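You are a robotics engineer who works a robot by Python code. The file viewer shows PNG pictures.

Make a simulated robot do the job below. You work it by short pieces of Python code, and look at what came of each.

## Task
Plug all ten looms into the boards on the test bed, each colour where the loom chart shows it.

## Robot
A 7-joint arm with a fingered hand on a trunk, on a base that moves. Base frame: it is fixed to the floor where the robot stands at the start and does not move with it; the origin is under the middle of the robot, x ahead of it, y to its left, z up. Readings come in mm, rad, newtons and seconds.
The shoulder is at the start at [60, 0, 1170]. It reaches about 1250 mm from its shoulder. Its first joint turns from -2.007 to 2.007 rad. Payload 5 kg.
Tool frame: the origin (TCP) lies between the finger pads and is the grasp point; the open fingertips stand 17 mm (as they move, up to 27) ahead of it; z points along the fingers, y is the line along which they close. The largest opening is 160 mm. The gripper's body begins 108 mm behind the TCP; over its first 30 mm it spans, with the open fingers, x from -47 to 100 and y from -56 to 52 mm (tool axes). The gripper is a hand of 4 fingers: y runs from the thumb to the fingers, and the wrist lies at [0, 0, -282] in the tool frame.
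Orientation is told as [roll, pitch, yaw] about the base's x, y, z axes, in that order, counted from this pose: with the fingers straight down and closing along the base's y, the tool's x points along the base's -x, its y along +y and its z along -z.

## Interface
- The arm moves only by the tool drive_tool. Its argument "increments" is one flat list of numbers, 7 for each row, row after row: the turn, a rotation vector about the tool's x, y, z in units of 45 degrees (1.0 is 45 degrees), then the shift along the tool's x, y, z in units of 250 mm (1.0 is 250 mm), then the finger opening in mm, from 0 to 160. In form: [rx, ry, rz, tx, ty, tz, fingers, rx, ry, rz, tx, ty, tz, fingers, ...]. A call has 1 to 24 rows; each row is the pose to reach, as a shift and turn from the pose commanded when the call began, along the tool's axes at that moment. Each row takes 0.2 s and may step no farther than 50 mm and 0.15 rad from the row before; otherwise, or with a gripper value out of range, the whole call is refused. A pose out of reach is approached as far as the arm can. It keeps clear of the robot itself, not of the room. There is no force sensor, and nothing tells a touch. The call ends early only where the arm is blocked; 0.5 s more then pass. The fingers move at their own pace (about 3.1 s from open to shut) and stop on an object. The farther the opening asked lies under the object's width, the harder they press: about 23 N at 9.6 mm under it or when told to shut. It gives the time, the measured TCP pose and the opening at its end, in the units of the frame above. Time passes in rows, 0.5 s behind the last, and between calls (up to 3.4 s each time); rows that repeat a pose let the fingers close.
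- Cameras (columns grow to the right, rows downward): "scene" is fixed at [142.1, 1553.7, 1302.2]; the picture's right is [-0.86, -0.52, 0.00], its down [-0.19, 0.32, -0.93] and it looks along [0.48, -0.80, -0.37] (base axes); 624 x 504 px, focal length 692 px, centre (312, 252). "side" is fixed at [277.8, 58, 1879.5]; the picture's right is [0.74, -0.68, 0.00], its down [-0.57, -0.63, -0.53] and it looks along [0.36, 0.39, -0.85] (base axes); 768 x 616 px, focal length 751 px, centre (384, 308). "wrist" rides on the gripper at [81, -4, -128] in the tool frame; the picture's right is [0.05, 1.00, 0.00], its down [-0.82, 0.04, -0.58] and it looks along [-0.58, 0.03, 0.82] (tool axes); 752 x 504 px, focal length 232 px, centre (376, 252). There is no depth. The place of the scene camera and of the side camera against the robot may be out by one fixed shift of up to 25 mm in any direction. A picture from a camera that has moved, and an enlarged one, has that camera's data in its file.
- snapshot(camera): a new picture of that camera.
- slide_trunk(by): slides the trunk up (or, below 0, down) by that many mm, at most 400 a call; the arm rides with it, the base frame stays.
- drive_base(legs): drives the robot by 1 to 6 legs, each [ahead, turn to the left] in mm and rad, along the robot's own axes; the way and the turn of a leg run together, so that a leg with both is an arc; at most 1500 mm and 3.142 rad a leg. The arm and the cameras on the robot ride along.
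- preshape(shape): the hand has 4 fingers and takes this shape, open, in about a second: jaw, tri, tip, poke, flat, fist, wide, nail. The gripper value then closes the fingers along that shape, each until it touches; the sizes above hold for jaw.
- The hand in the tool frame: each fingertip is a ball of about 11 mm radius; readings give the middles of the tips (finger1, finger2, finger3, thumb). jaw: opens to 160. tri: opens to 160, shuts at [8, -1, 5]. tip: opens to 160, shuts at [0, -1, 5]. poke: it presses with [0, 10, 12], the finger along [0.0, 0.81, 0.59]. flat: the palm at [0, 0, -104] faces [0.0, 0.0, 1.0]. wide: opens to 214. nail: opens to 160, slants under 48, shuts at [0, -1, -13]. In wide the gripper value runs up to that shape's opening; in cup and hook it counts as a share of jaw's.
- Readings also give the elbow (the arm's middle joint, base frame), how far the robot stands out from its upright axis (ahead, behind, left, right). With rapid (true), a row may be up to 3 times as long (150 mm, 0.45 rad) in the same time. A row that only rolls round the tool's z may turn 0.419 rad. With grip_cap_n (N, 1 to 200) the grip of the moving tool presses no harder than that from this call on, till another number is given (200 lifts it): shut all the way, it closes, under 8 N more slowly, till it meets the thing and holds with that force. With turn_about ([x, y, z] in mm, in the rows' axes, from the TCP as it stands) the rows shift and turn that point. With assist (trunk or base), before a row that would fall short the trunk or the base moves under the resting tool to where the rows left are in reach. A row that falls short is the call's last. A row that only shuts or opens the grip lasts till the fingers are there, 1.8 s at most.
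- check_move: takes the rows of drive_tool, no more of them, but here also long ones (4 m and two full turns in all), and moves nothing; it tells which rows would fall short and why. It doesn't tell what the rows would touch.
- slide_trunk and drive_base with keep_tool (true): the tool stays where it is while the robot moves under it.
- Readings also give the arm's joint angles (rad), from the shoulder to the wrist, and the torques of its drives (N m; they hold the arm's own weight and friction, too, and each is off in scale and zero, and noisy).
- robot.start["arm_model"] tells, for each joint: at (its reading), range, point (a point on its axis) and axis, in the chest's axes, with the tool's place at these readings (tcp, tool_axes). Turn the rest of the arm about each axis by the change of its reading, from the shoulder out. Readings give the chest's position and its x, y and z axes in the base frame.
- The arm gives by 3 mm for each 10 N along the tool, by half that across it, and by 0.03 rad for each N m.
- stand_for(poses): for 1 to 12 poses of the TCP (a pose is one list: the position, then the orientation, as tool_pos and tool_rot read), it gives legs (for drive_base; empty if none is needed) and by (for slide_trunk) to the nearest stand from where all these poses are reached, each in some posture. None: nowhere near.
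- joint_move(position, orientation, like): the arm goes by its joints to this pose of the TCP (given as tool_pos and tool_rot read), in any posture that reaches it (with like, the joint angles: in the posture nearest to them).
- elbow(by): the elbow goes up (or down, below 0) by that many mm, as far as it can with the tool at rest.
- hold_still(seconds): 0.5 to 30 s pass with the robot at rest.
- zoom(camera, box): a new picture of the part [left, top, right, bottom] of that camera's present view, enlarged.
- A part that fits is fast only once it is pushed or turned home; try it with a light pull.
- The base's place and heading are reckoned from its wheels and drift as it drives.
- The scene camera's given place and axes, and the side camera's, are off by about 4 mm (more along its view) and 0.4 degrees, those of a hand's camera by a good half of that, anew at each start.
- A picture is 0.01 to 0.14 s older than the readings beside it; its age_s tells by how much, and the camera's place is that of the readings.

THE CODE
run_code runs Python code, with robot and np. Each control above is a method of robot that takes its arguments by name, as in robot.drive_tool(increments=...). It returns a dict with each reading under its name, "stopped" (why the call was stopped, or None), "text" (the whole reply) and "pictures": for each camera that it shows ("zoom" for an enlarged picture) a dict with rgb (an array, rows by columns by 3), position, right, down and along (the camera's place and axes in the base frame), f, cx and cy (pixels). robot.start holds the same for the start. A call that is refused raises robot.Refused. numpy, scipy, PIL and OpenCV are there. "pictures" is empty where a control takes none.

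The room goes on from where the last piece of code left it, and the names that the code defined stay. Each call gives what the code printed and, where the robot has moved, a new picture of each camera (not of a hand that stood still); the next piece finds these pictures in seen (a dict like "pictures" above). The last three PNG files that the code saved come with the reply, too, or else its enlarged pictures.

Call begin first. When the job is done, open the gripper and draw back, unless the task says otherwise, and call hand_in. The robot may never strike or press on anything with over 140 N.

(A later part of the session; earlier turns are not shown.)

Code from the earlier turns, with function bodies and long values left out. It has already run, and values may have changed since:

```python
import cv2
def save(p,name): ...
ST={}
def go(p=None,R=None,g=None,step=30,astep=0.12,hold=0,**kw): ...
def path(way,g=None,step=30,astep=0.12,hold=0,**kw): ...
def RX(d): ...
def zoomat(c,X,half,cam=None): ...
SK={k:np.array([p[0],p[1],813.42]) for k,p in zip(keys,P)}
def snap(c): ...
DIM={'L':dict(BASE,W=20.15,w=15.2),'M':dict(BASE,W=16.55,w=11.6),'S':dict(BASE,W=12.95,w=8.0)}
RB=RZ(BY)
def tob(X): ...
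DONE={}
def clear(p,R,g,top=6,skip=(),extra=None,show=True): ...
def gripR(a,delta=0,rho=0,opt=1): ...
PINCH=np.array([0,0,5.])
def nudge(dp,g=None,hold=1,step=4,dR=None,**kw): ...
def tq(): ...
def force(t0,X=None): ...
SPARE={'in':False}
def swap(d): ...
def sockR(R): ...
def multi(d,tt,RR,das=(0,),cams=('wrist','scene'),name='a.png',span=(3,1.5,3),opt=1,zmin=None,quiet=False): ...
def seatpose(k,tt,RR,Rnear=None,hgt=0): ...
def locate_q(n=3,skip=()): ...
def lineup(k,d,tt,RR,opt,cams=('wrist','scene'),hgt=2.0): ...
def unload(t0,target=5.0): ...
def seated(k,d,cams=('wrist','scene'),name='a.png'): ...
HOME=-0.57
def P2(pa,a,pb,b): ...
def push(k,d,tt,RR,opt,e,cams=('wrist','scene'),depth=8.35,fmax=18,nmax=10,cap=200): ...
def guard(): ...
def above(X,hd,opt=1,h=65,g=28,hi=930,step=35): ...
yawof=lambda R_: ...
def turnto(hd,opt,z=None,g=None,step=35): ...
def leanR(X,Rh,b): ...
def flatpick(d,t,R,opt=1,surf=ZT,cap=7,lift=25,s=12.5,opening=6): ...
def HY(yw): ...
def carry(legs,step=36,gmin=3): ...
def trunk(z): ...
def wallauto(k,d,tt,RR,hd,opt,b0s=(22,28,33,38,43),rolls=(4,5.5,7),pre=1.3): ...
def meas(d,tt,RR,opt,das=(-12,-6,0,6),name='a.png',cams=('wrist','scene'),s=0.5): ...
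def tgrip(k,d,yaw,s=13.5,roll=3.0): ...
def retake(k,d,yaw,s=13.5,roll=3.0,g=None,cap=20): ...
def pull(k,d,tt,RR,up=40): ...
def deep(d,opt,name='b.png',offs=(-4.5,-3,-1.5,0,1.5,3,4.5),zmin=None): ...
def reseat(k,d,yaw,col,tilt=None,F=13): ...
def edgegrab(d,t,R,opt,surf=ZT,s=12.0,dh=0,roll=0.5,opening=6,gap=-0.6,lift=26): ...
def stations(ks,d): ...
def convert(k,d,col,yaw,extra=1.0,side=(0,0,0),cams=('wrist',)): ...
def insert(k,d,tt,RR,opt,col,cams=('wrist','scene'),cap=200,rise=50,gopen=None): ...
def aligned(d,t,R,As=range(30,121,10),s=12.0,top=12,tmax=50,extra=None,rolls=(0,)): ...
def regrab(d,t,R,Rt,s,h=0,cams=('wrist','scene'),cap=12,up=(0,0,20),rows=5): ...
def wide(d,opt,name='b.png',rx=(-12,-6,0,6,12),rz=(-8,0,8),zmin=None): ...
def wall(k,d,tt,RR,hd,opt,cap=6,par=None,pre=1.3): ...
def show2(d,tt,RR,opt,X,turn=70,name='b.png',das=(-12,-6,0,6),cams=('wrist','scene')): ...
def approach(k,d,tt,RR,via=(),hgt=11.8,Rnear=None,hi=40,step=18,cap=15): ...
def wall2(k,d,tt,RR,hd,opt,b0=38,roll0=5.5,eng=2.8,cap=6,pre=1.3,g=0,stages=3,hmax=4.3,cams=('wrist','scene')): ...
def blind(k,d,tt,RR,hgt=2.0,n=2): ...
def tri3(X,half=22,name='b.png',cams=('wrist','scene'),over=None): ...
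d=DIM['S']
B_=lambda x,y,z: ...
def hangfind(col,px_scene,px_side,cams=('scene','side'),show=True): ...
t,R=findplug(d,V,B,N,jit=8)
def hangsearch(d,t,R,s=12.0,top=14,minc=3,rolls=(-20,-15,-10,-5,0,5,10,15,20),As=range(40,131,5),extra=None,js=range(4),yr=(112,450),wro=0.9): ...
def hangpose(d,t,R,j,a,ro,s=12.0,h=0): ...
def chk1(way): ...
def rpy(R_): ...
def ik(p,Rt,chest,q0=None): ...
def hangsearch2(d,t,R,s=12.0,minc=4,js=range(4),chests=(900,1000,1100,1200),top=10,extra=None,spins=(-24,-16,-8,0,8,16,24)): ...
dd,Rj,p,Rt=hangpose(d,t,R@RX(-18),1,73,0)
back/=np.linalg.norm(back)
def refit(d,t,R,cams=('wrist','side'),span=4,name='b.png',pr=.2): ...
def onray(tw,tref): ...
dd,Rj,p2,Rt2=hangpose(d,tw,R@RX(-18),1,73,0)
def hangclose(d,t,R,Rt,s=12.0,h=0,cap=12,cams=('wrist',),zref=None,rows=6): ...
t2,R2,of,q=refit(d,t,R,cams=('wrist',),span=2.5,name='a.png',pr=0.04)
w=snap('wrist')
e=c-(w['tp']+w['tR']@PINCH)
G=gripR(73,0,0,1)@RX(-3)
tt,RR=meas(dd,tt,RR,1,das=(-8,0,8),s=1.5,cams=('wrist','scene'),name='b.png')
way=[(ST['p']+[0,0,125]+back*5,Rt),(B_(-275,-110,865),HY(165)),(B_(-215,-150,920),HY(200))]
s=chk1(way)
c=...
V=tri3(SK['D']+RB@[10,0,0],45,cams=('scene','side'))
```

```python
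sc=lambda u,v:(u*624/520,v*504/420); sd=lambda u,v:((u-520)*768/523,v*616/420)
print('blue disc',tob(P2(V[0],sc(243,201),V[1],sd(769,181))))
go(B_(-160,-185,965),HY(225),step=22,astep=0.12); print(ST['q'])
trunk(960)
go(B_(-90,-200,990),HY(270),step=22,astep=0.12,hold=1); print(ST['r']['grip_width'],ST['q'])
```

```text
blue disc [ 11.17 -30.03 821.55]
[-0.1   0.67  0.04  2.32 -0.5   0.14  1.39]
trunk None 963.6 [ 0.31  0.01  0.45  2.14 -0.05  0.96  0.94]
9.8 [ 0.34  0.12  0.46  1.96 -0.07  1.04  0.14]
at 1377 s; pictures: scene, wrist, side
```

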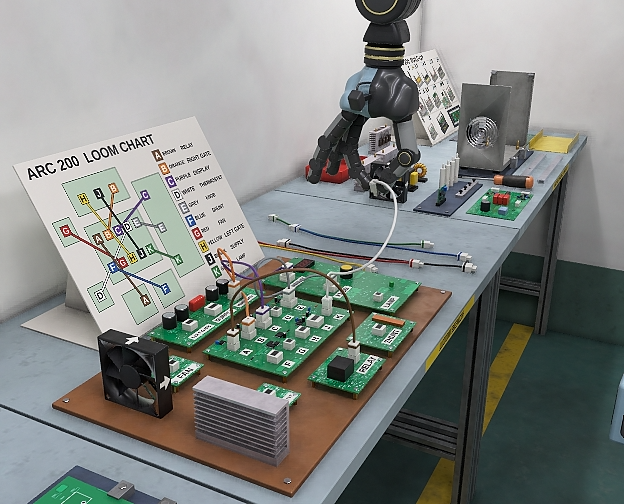

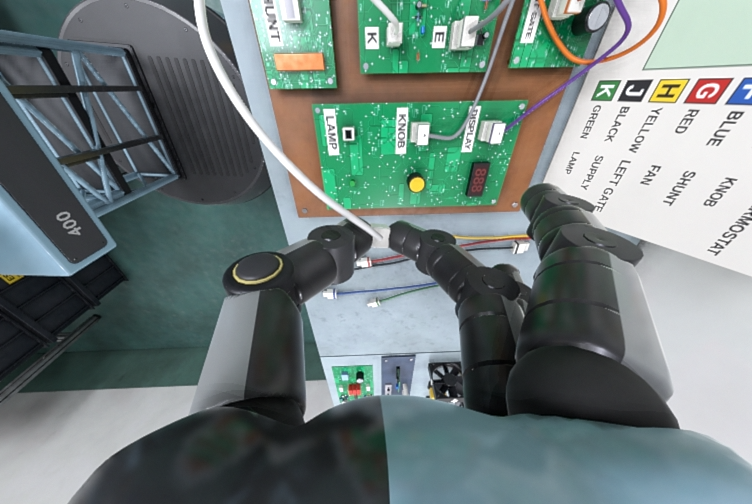

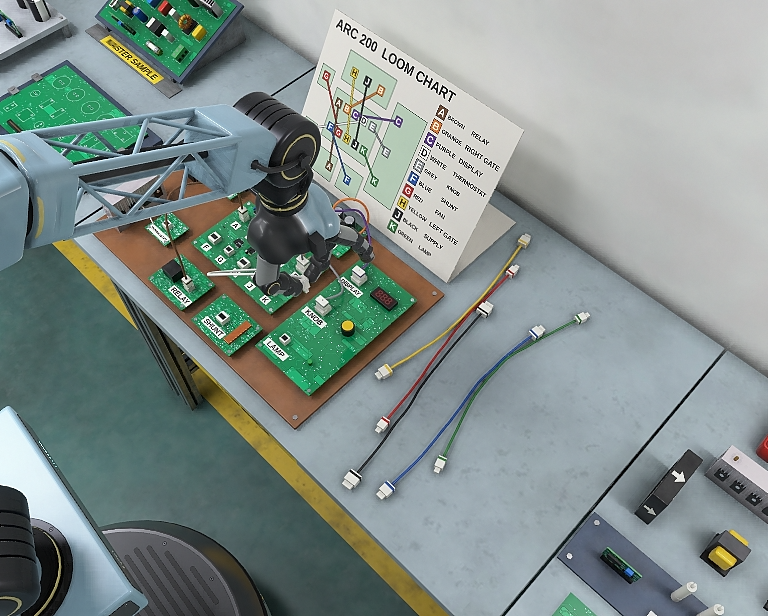

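```python
carry([[(B_(0,-165,1000),325),(B_(25,-95,1005),380)],[(B_(-5,-45,1000),445)]],step=22)
nudge([0,0,0],hold=2); print(ST['q'])
save(np.hstack([cv2.resize(zoomat(c_,B_(-30,-60,900),150)['rgb'],(780,630)) for c_ in ('scene','side')]),'a.png')
```

```text
g 9.8 g 9.8 [ 0.44  0.54  1.07  1.62 -0.46  1.3  -2.35]
at 1383 s; pictures: scene, wrist, side, a.png
```

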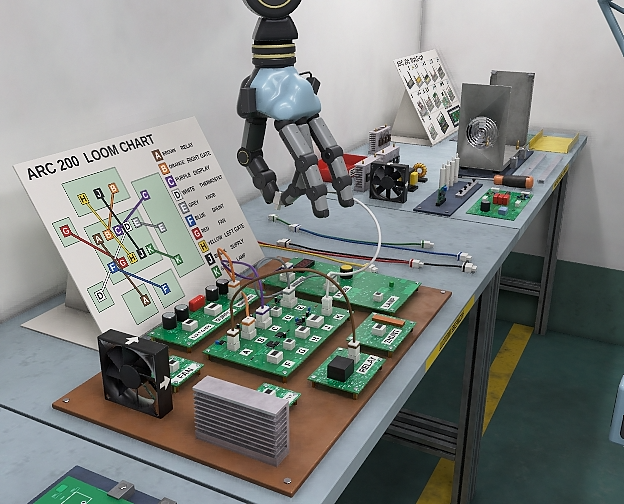

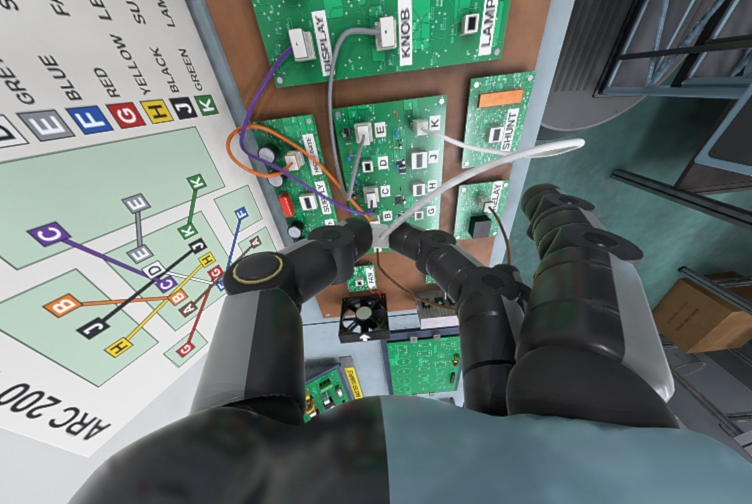

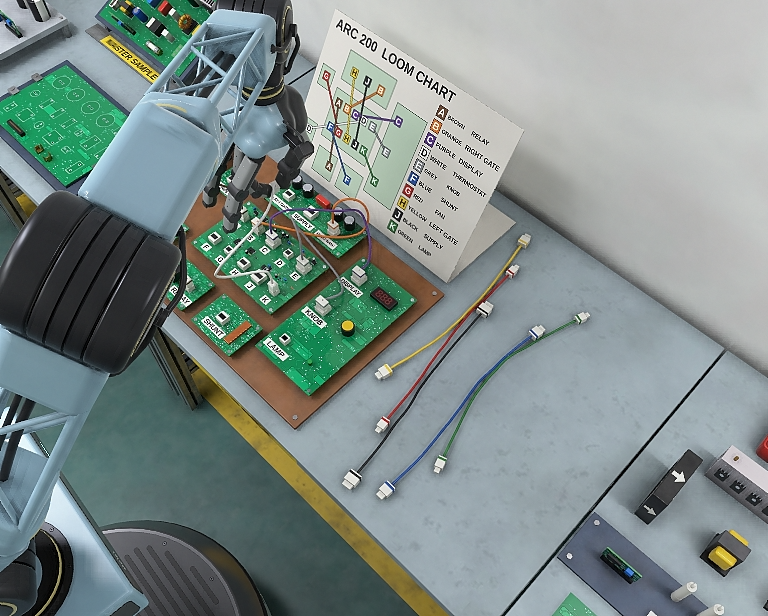

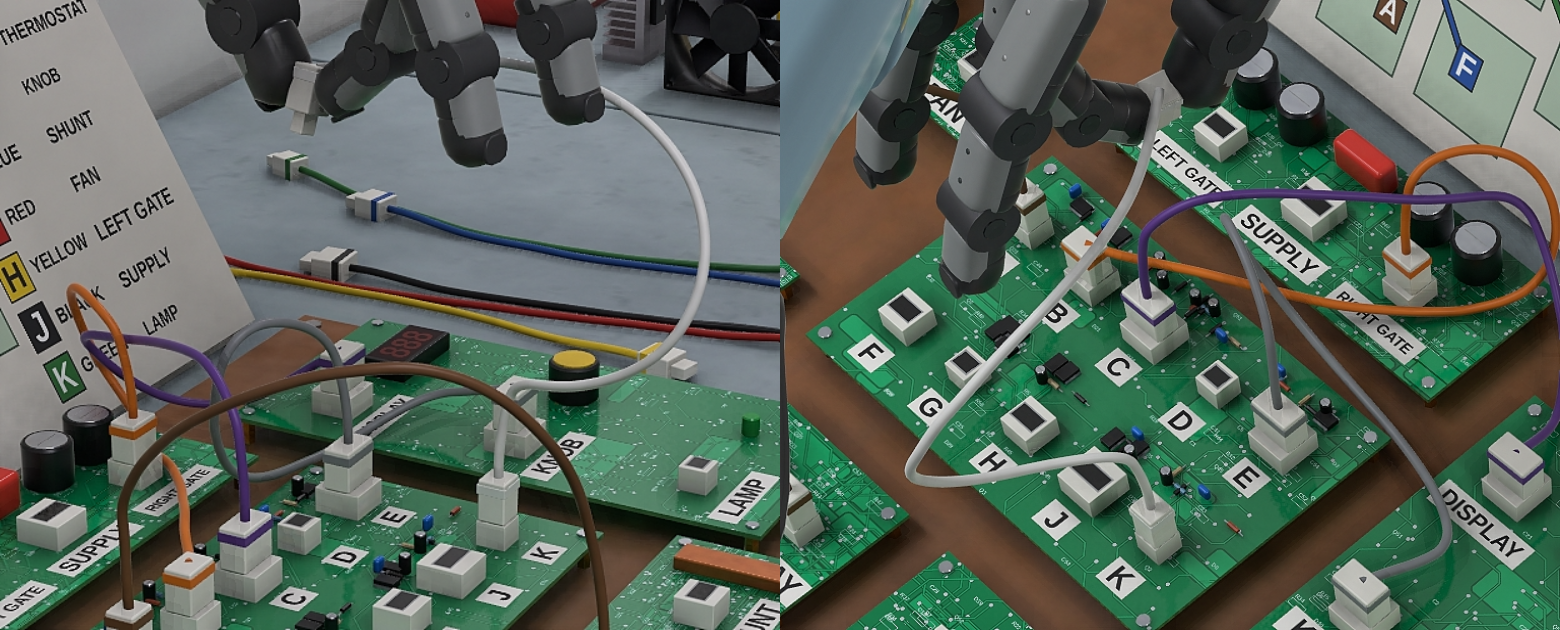

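```python
locate_q(); multi(dd,tt,RR,das=(-5,0,5),cams=('wrist','scene'),name=None,span=(3,3,3.5),opt=1,quiet=True)
tt,RR=deep(dd,1,'b.png',offs=(-1.5,0,1.5)); assert min(ST['fq'])>0.55
pe,Re=seatpose('D',tt,RR,hgt=11.8)
way=[(pe+RB@[-22,0,110],Re),(pe+RB@[-20,0,45],Re),(pe+[0,0,28],Re)]
s=chk1(way+[(pe-[0,0,14],Re)]); print(s); assert s.startswith('every')
path(way,step=12,astep=0.1,hold=2,grip_cap_n=15); print(ST['r']['grip_width'],ST['q'])
V=tri3(SK['D']+RB@[-25,0,35],75,name='a.png',cams=('wrist','scene'))
```

```text
[(-1.3, [0.57, 0.36]), (0.0, [0.63, 0.78]), (0.2, [0.68, 0.77])]
a 71 s 12.0 h 0.4 y [-0.07  1.   -0.03] [0.68, 0.77]
every row is in reach
9.3 [ 0.16  0.71  0.9   1.67 -0.79  1.37 -2.27]
at 1387 s; pictures: scene, wrist, side, b.png, a.png
```

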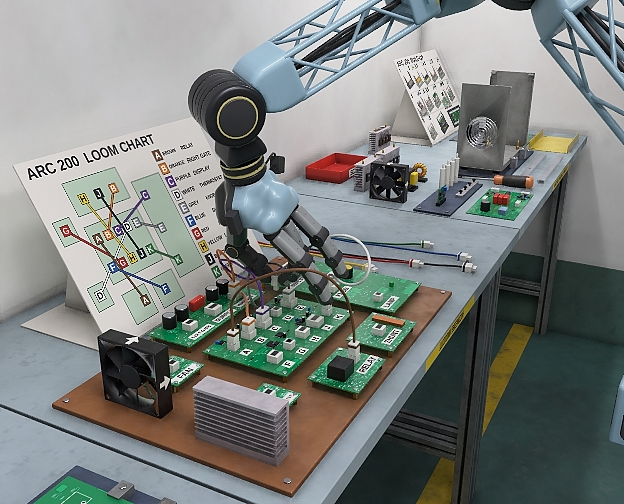

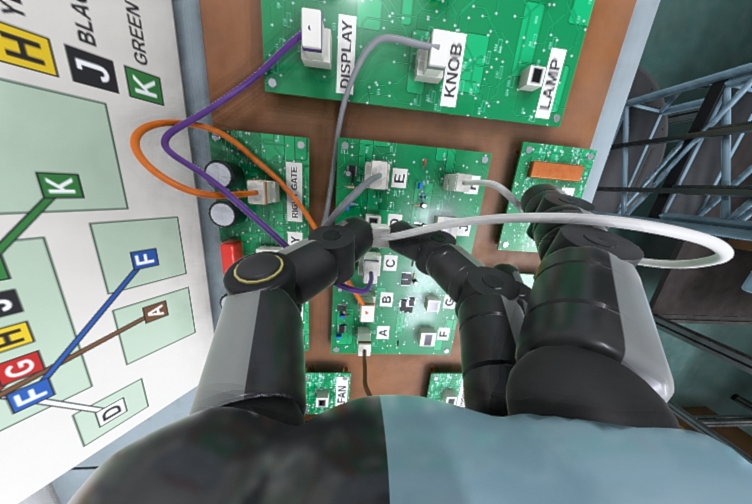

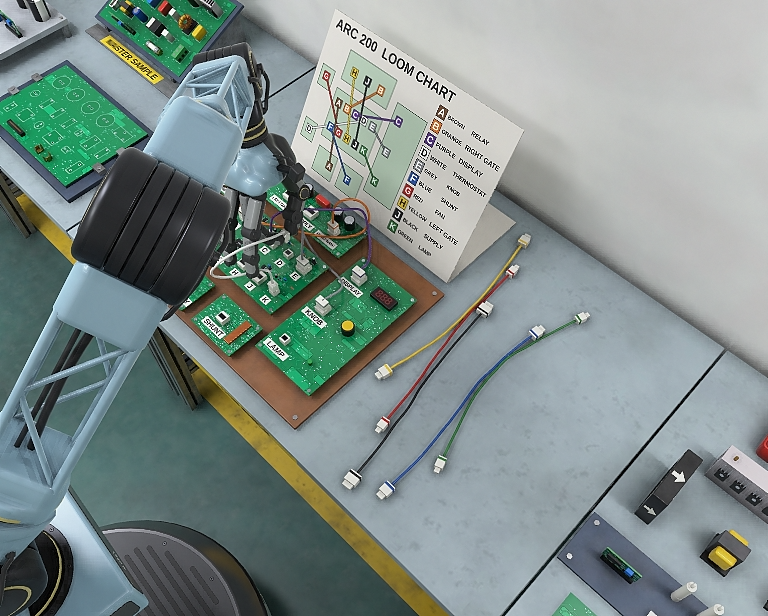

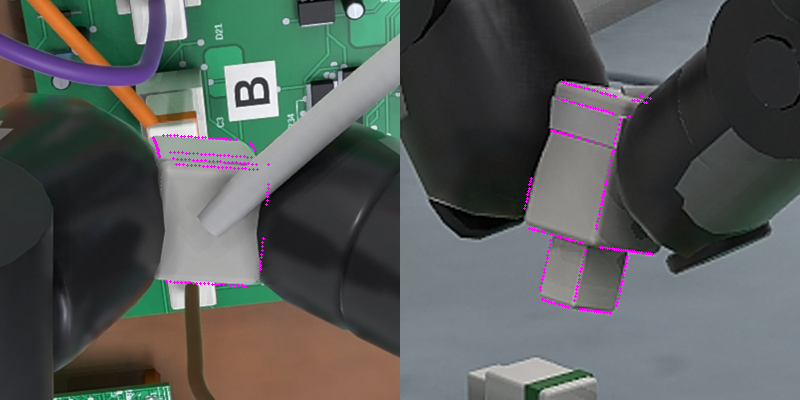

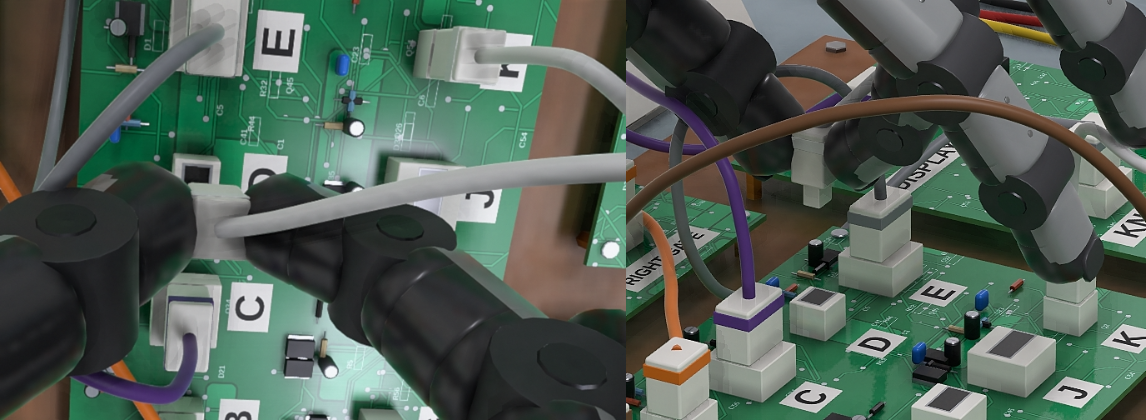

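```python
t0=tq()
go(pe+RB@[-10,0,16],Re,step=5,hold=0); go(pe,Re,step=5,hold=1); print((force(t0)@RB).round(0))
tt,RR,e=lineup('D',dd,tt,RR,1,cams=('wrist','scene'),hgt=2.2)
V=tri3(SK['D']+RB@[0,0,20],60,name='b.png',cams=('wrist','scene'))
```

```text
[-0.  0.  1.]
nose [-1.39  1.71  3.61] turn [-0.2 -0.7 -0.5] [0.79, 0.66] a 72 s 11.6 h 0.5 g 9.3 fix 2
nose [-0.    0.12  1.67] turn [-0.  -0.9 -0.2] [0.6, 0.71] a 72 s 11.5 h 0.5 g 9.3 fix 1
at 1390 s; pictures: scene, wrist, side, a.png, b.png
```

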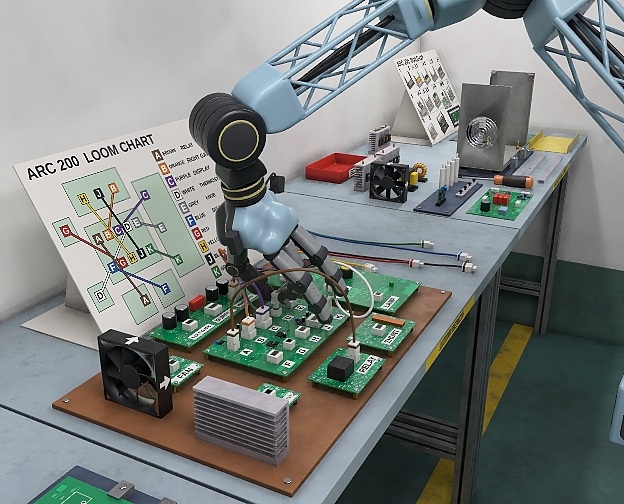

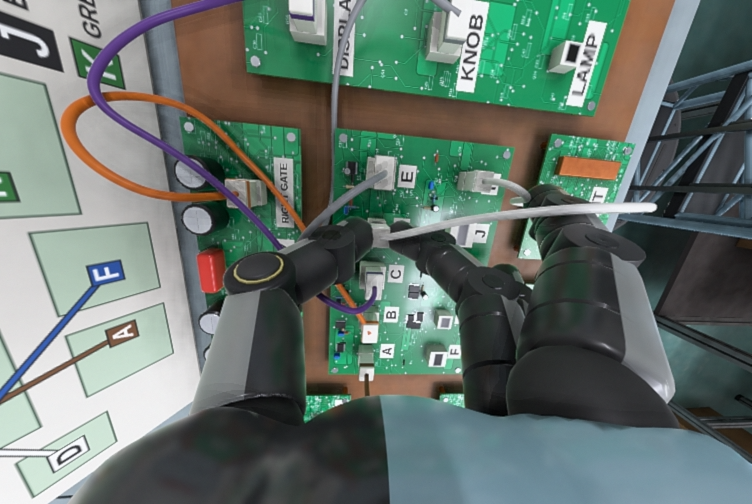

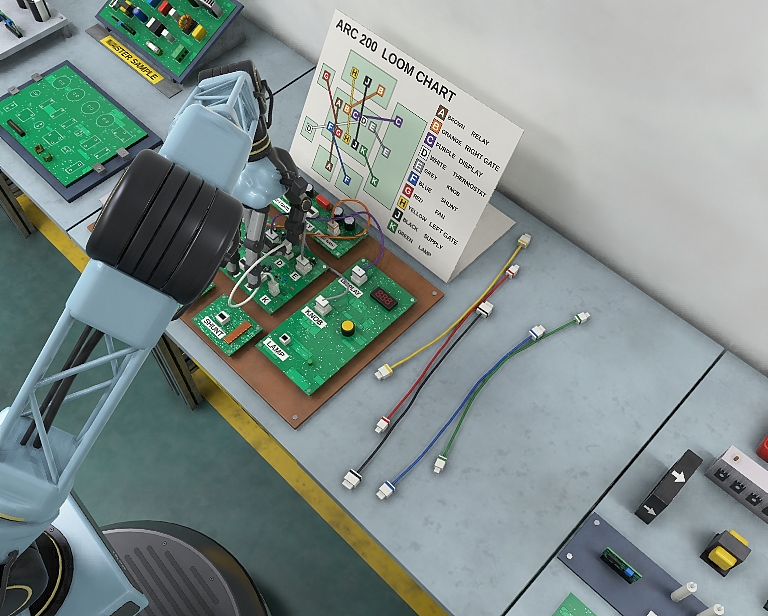

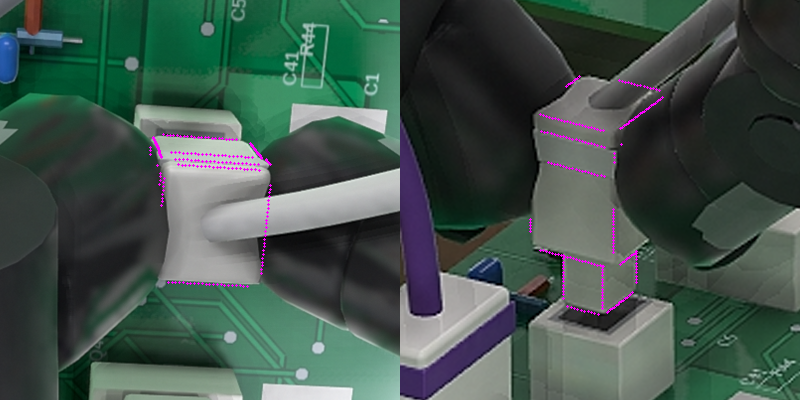

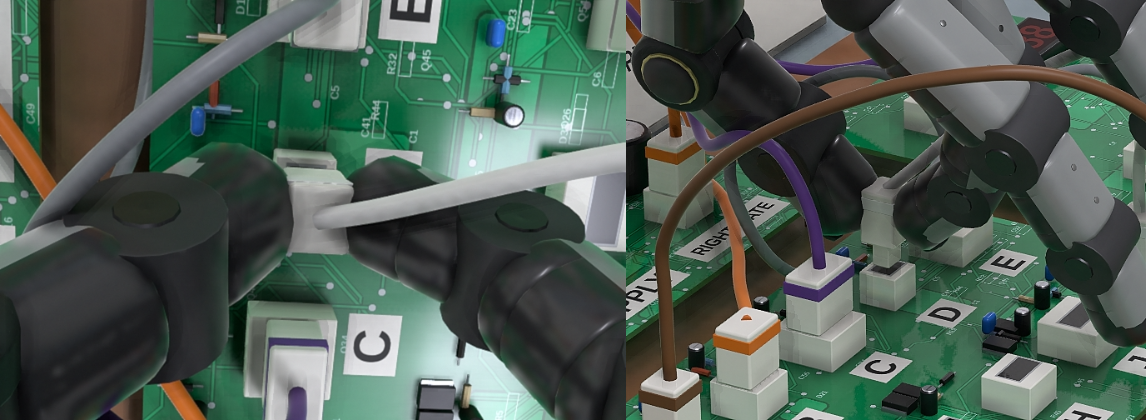

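```python
tt,RR,e=push('D',dd,tt,RR,1,e,cams=('wrist','scene'),cap=18,fmax=16)
```

```text
nose [ 0.11  0.07 -0.19] turn [-0.8 -3.2  0.1] [0.68, 0.56] a 72 s 10.9 h 0.5 g 9.2 fix 2
    F [-0. -1. -1.] cmd 3.0
nose [-0.09  0.14 -1.3 ] turn [-1.4 -3.1  0.5] [0.62, 0.69] a 73 s 11.5 h 0.4 g 9.3 fix 1
    F [-0. -1.  1.] cmd 5.2
nose [-0.55  0.25 -2.02] turn [-1.7 -0.7  1.2] [0.66, 0.67] a 73 s 11.0 h 0.4 g 9.4 fix 1
    F [-0. -1.  5.] cmd 7.4
nose [-0.99  0.02 -3.64] turn [-1.2 -0.2  1.8] [0.69, 0.59] a 73 s 10.6 h 0.4 g 9.7 fix 1
    F [-2. -1.  9.] cmd 10.4
nose [ 0.98 -1.69 -7.74] turn [-1.9 -1.6  0. ] [0.41, 0.62] a 74 s 12.1 h 2.1 g 9.7 fix 1
    F [-2. -1.  8.] cmd 13.4
nose [ 0.79  0.46 -8.58] turn [ 8.6 -0.6 -0.4] [0.52, 0.2] a 63 s 11.4 h 3.7 g 9.8 fix 1
    F [-1. -2. 11.] cmd 16.4
at 1394 s; pictures: scene, wrist, side, b.png
```

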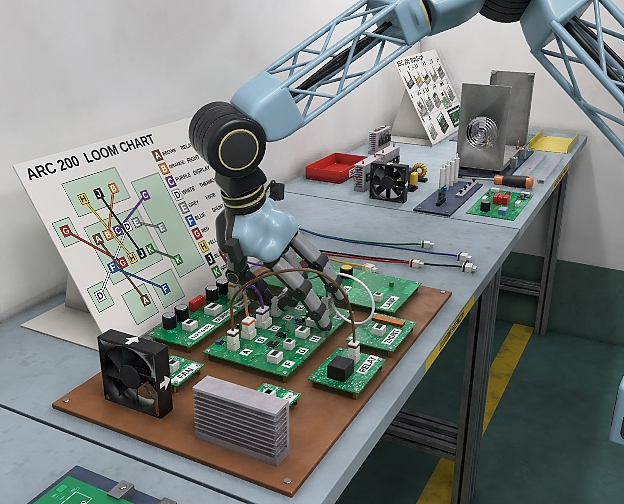

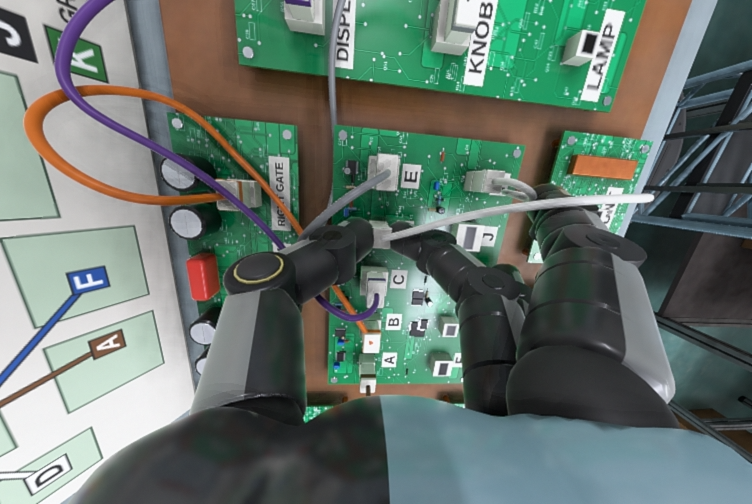

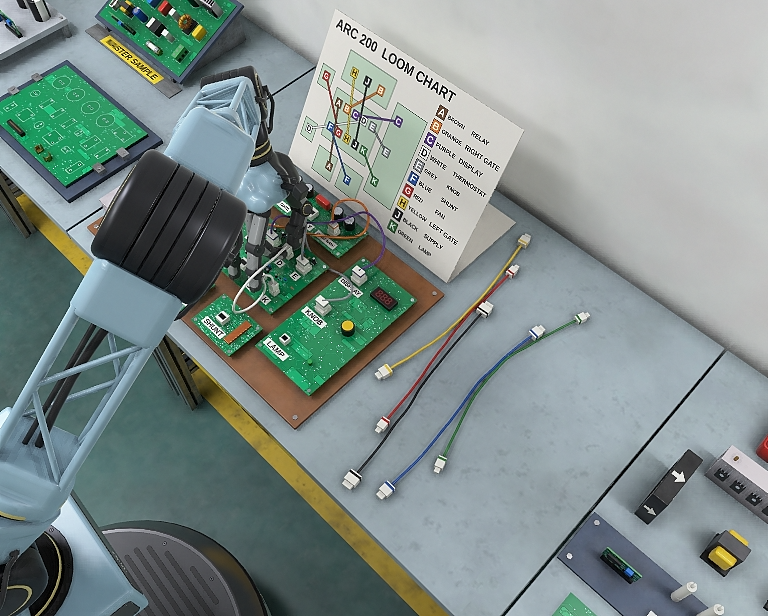

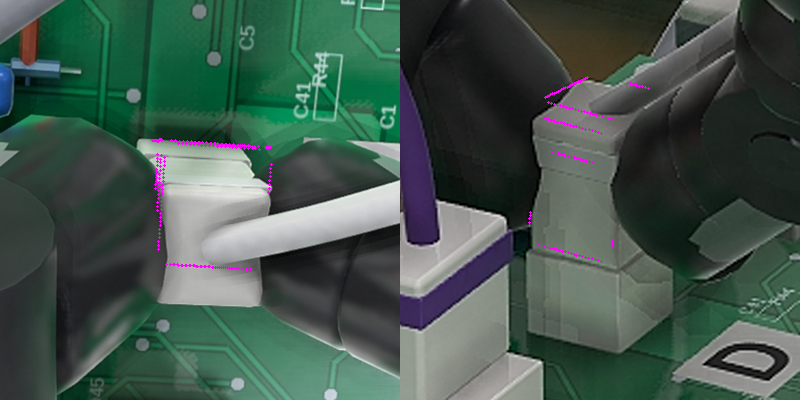

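```python
def release(k,d,col,extra=0.8,gopen=None,way=((0,0,14),(0,0,45)),cams=('wrist','scene')):
    if extra: nudge([0,0,-extra],step=1.5,hold=1); print('press',(force(ST['t0'])@RB).round(0),end=' ')
    print('unload',unload(ST['t0'],target=3).round(0))
    nudge([0,0,0],g=gopen or d['W']+7,hold=3,grip_cap_n=200); SPARE['in']=False; P0=ST['p'].copy(); Rr=ST['R']
    for i,w_ in enumerate(way): go(P0+RB@np.array(w_,float),Rr,step=4 if i==0 else 8,hold=2 if i==len(way)-1 else 0)
    DONE[k]=col; ST['plug']=(SK[k]+[0,0,HOME],sockR(ST['plug'][1]))
    return seated(k,d,cams=cams)
e=release('D',dd,'white',way=((0,4,14),(-4,14,48)))
```

```text
press [-0. -3. 14.] unload [-2. -2.  2.]
D shoulder [-0.03  0.28 -0.04] turn [ 0.2 -0.6  0.4] [0.56, 0.71]
at 1401 s; pictures: scene, wrist, side, a.png
```

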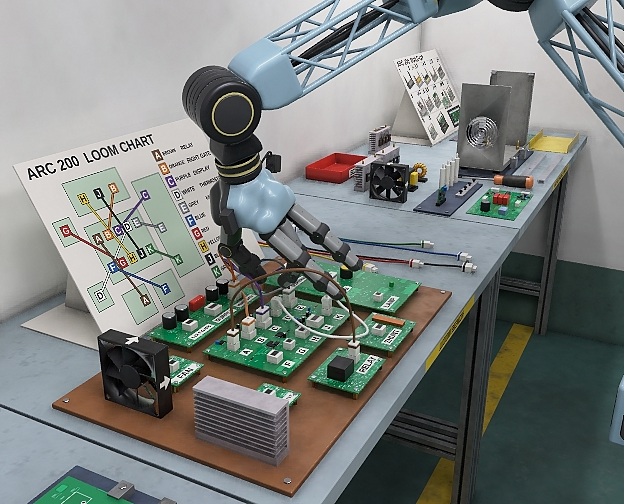

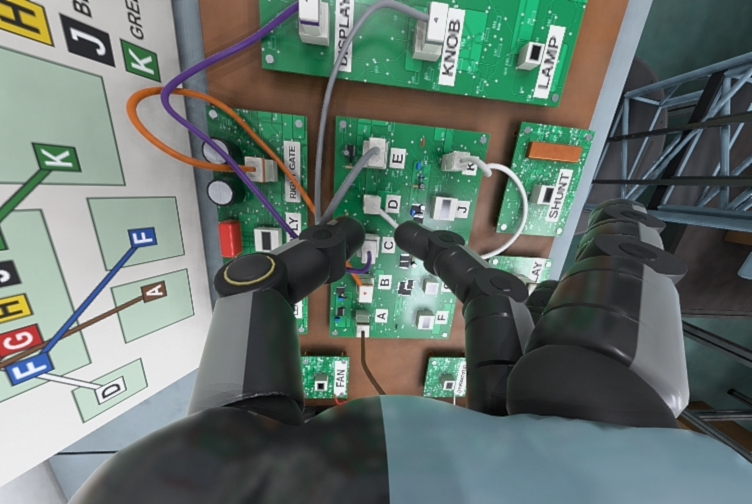

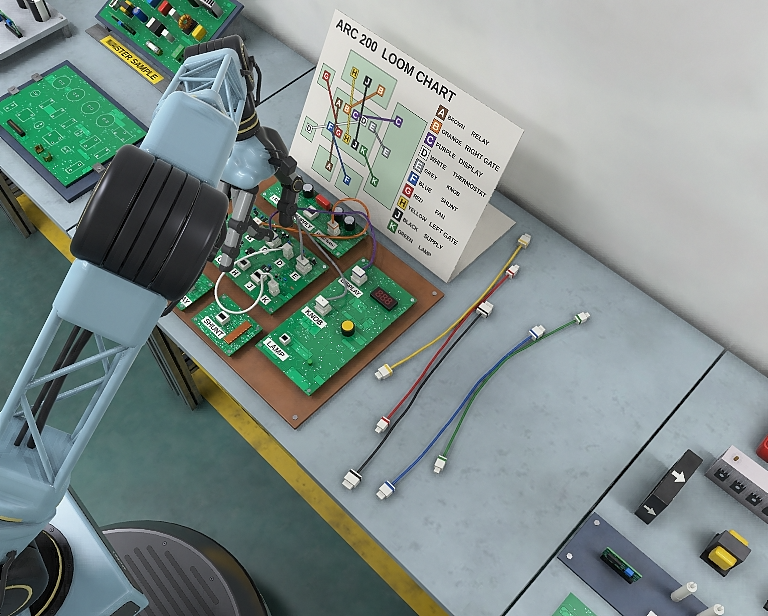

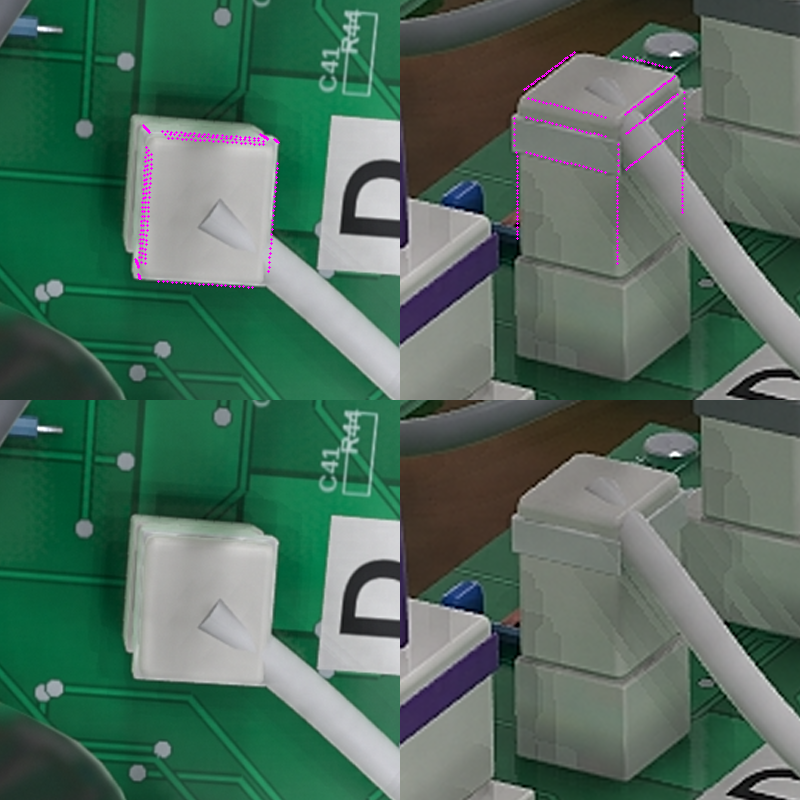

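```python
nudge(RB@[-8,12,40],step=12,hold=0); go(B_(-60,-100,985),HY(450),step=20,hold=1); print(ST['q'])
save(np.hstack([cv2.resize(zoomat(c_,B_(-70,-40,840),110)['rgb'],(780,600)) for c_ in ('scene','wrist')]),'a.png')
```

```text
[ 0.43  0.31  0.82  1.81 -0.23  1.16 -2.68]
at 1405 s; pictures: scene, wrist, side, a.png
```

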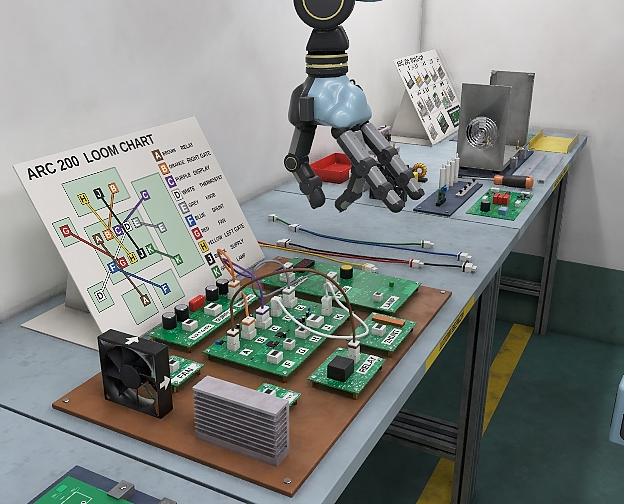

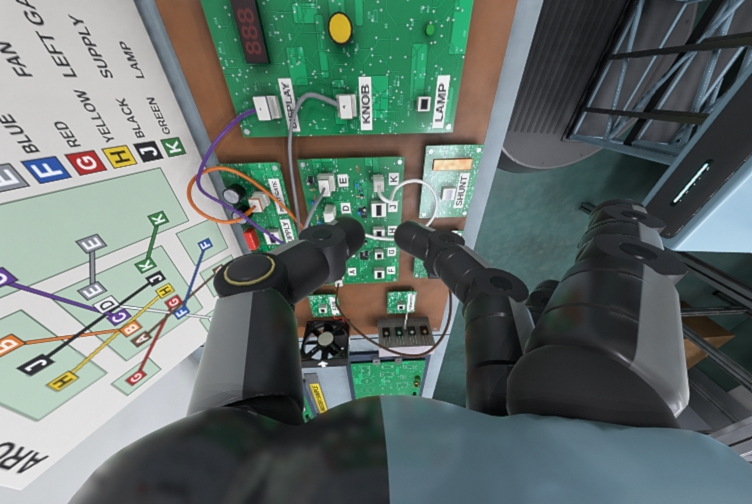

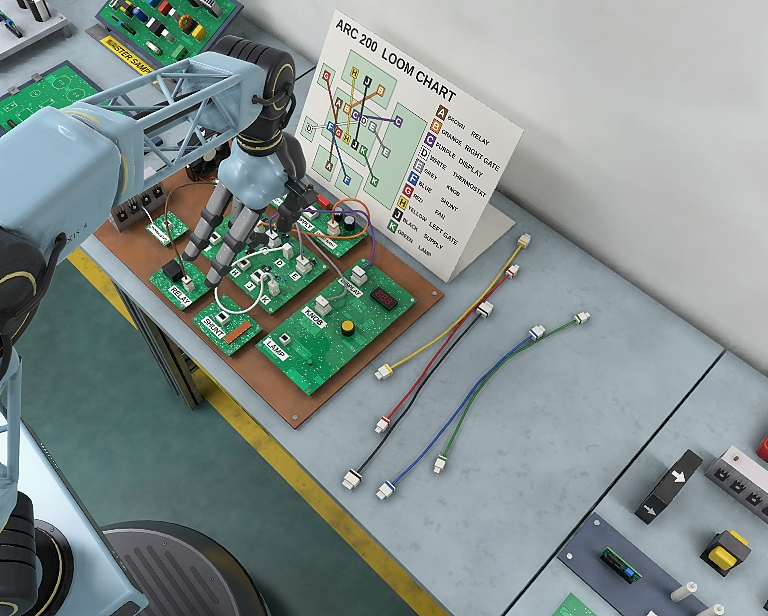

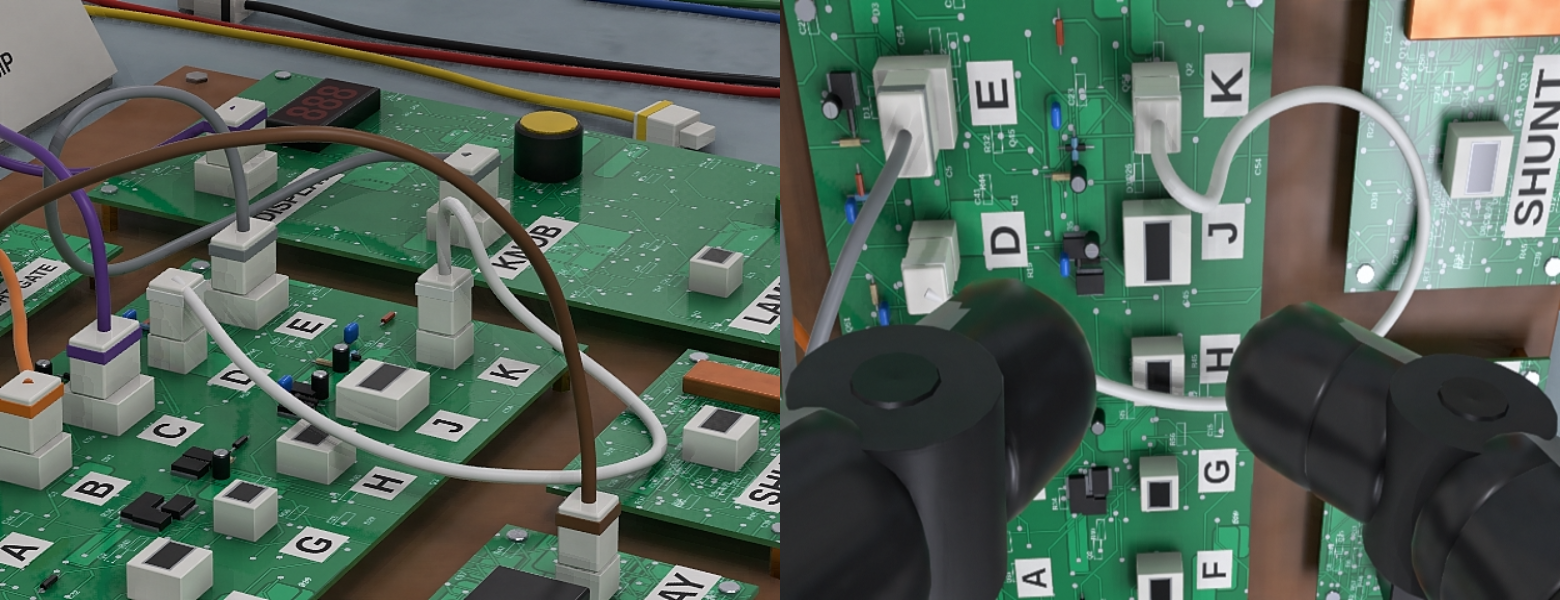

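```python
dt=swap(DIM['S']); p,Rt,t,Q=tgrip('K',dt,450,s=12.5); DONE.pop('K'); SPARE['in']=False
clear(p+RB@[0,-27,10],Rt,dt['W']+9,top=3); clear(p,Rt,dt['W']+9,top=3,skip=('sK',)); SPARE['in']=True; clear(p,Rt,8,top=3,skip=('sK',)); SPARE['in']=False
way=[(p+RB@[0,-27,60],Rt),(p+RB@[0,-27,11],Rt),(p+RB@[0,0,11],Rt)]
s=chk1(way+[(p,Rt)]); print(s); assert s.startswith('every')
path(way[:1],g=dt['W']+9,step=25); path(way[1:],step=8,hold=1)
ST['plug']=(t,Q); e=seated('K',dt)
```

```text
[(17.9, 'mainb', 'tnail'), (20.1, 'mainb', 'fnail'), (20.6, 'mainb', 'ttip')]
[(2.9, 'mid', 'tnail'), (7.9, 'mainb', 'tnail'), (10.1, 'mainb', 'fnail')]
[(3.1, 'mid', 'tnail'), (5.9, 'sSHUNT', 'spn-30'), (7.6, 'sSHUNT', 'sp-30')]
every row is in reach
K shoulder [-0.07 -0.09 -0.13] turn [ 0.5  0.9 -0.5] [0.81, 0.65]
at 1408 s; pictures: scene, wrist, side, a.png
```

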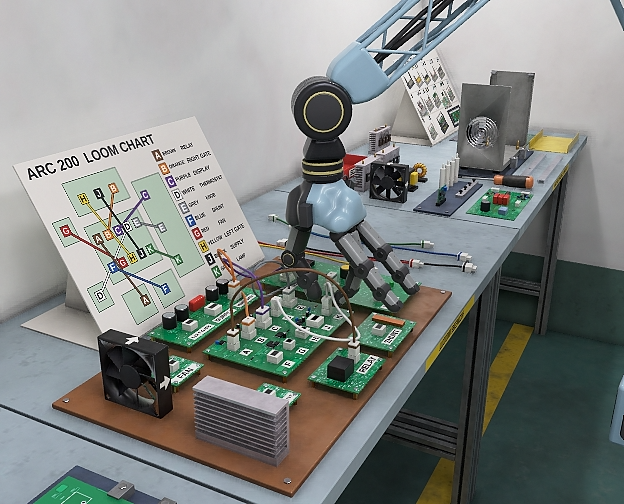

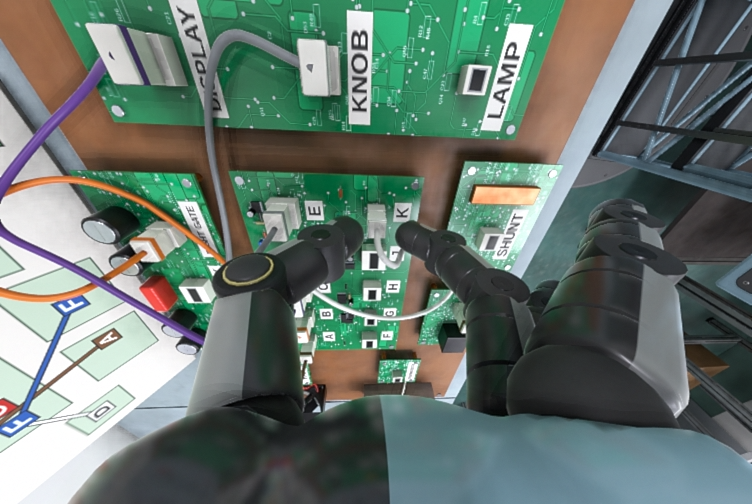

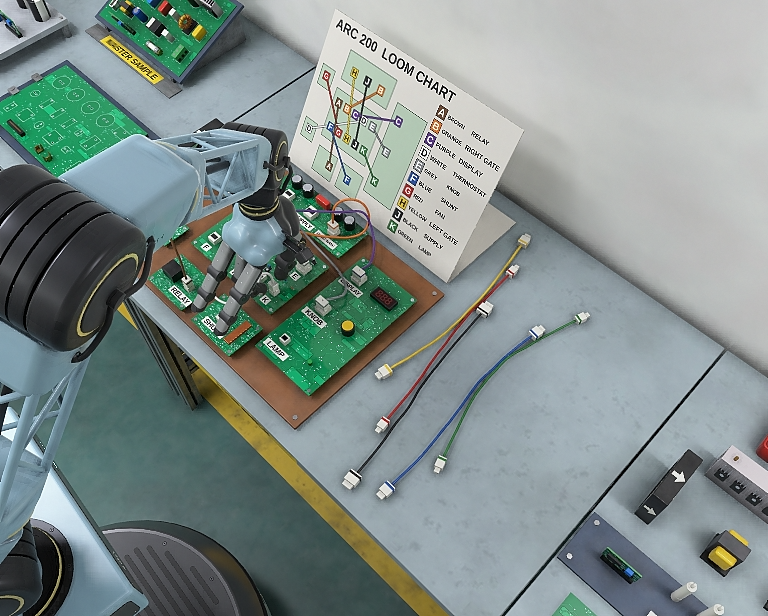

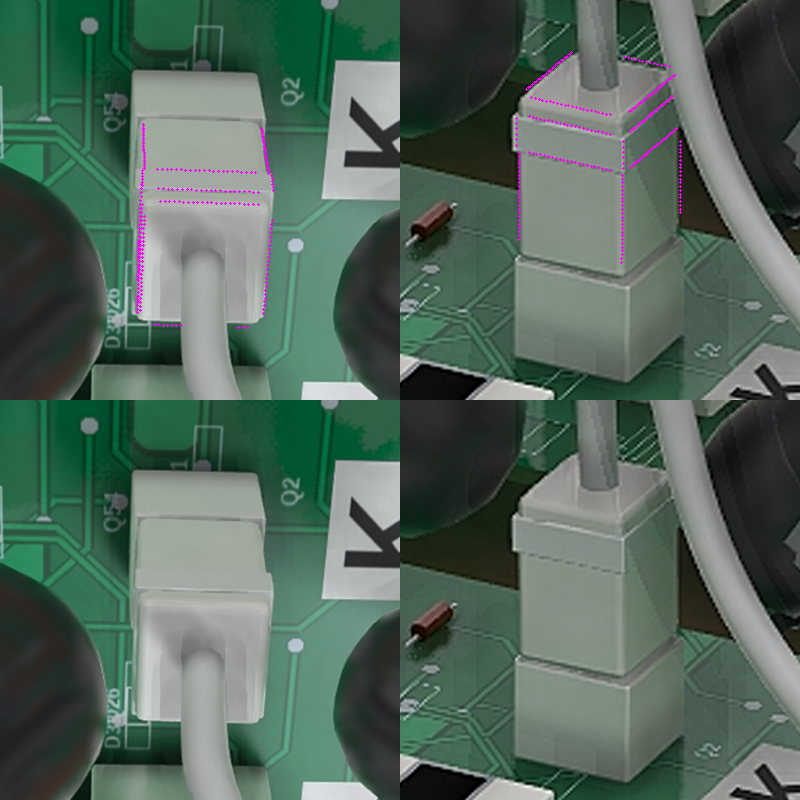

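```python
tt,RR=retake('K',dt,450,s=12.5,cap=16)
tt,RR=pull('K',dt,tt,RR); print(ST['r']['fingertips'],ST['q'])
```

```text
offset [-0.63 -1.05  0.32]
closed 3.6
pull F -4 g 3.3
bed [-67.76 -80.41 853.35] n [ 0.02  0.   -1.  ] [0.78, 0.75] a=90.0 pinch [-13.21   0.01  -0.1 ] y [-0.07  1.   -0.  ] g 3.3
[[29.6, 94.9, 5.6], [0.5, 13.6, 7.4], [-30.0, 95.1, 4.1], [0.5, -15.7, 4.2]] [ 0.34  0.44  0.78  1.94 -0.35  0.96 -2.61]
at 1416 s; pictures: scene, wrist, side, b.png
```

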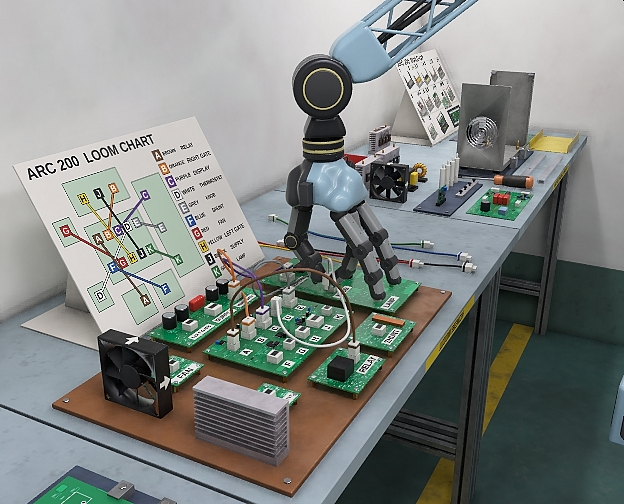

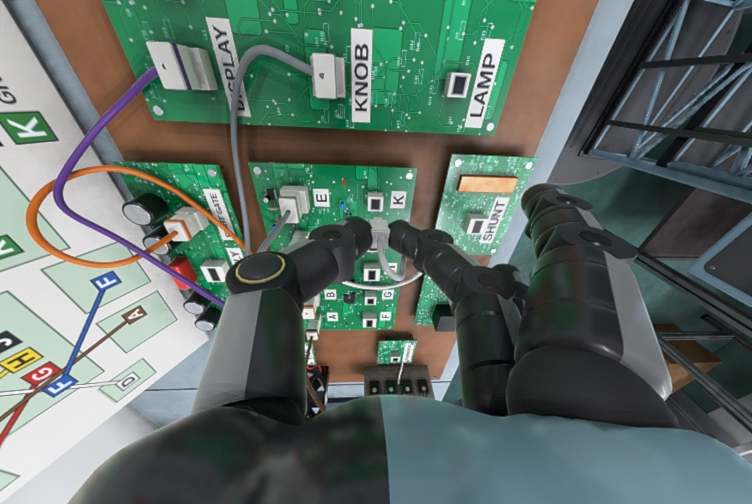

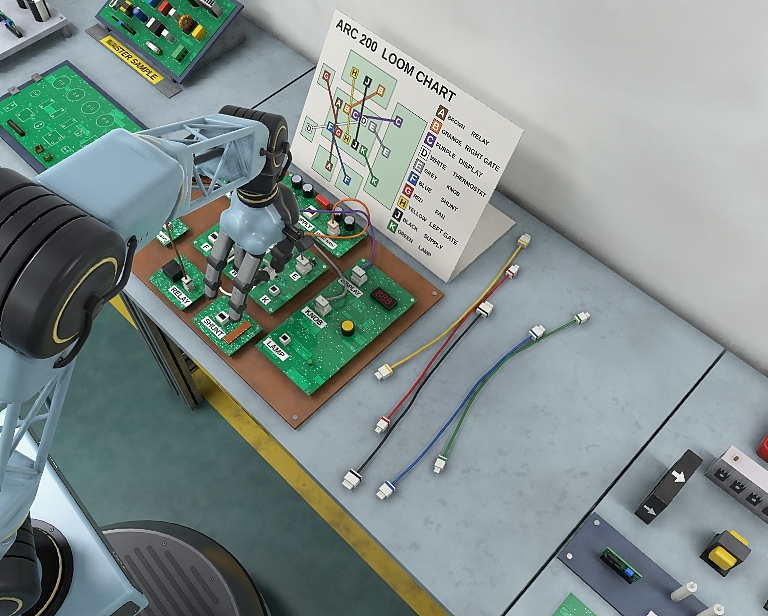

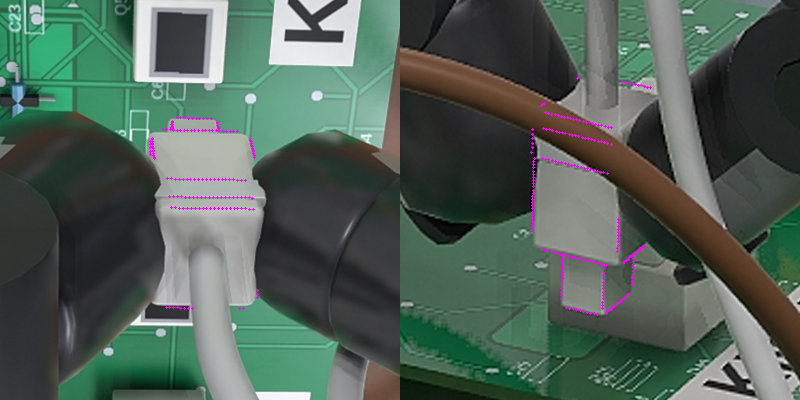

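```python
ST['g']=3.0
carry([[(B_(-75,-70,940),450),(B_(-80,-45,1005),430)],[(B_(-95,40,1012),360)],[(B_(-109,140,990),285)]],step=22,gmin=1)
nudge([0,0,0],hold=1); print(ST['q'],ST['r']['fingertips'])
save(np.hstack([cv2.resize(zoomat(c_,B_(-60,60,890),150)['rgb'],(780,630)) for c_ in ('scene','side')]),'a.png')
```

```text
g 3.3 g 3.3 g 3.3 [-0.31  0.29  0.44  1.75 -0.15  1.1   0.52] [[29.6, 94.9, 5.6], [0.5, 13.6, 7.4], [-30.0, 95.1, 4.1], [0.5, -15.7, 4.2]]
at 1424 s; pictures: scene, wrist, side, a.png
```

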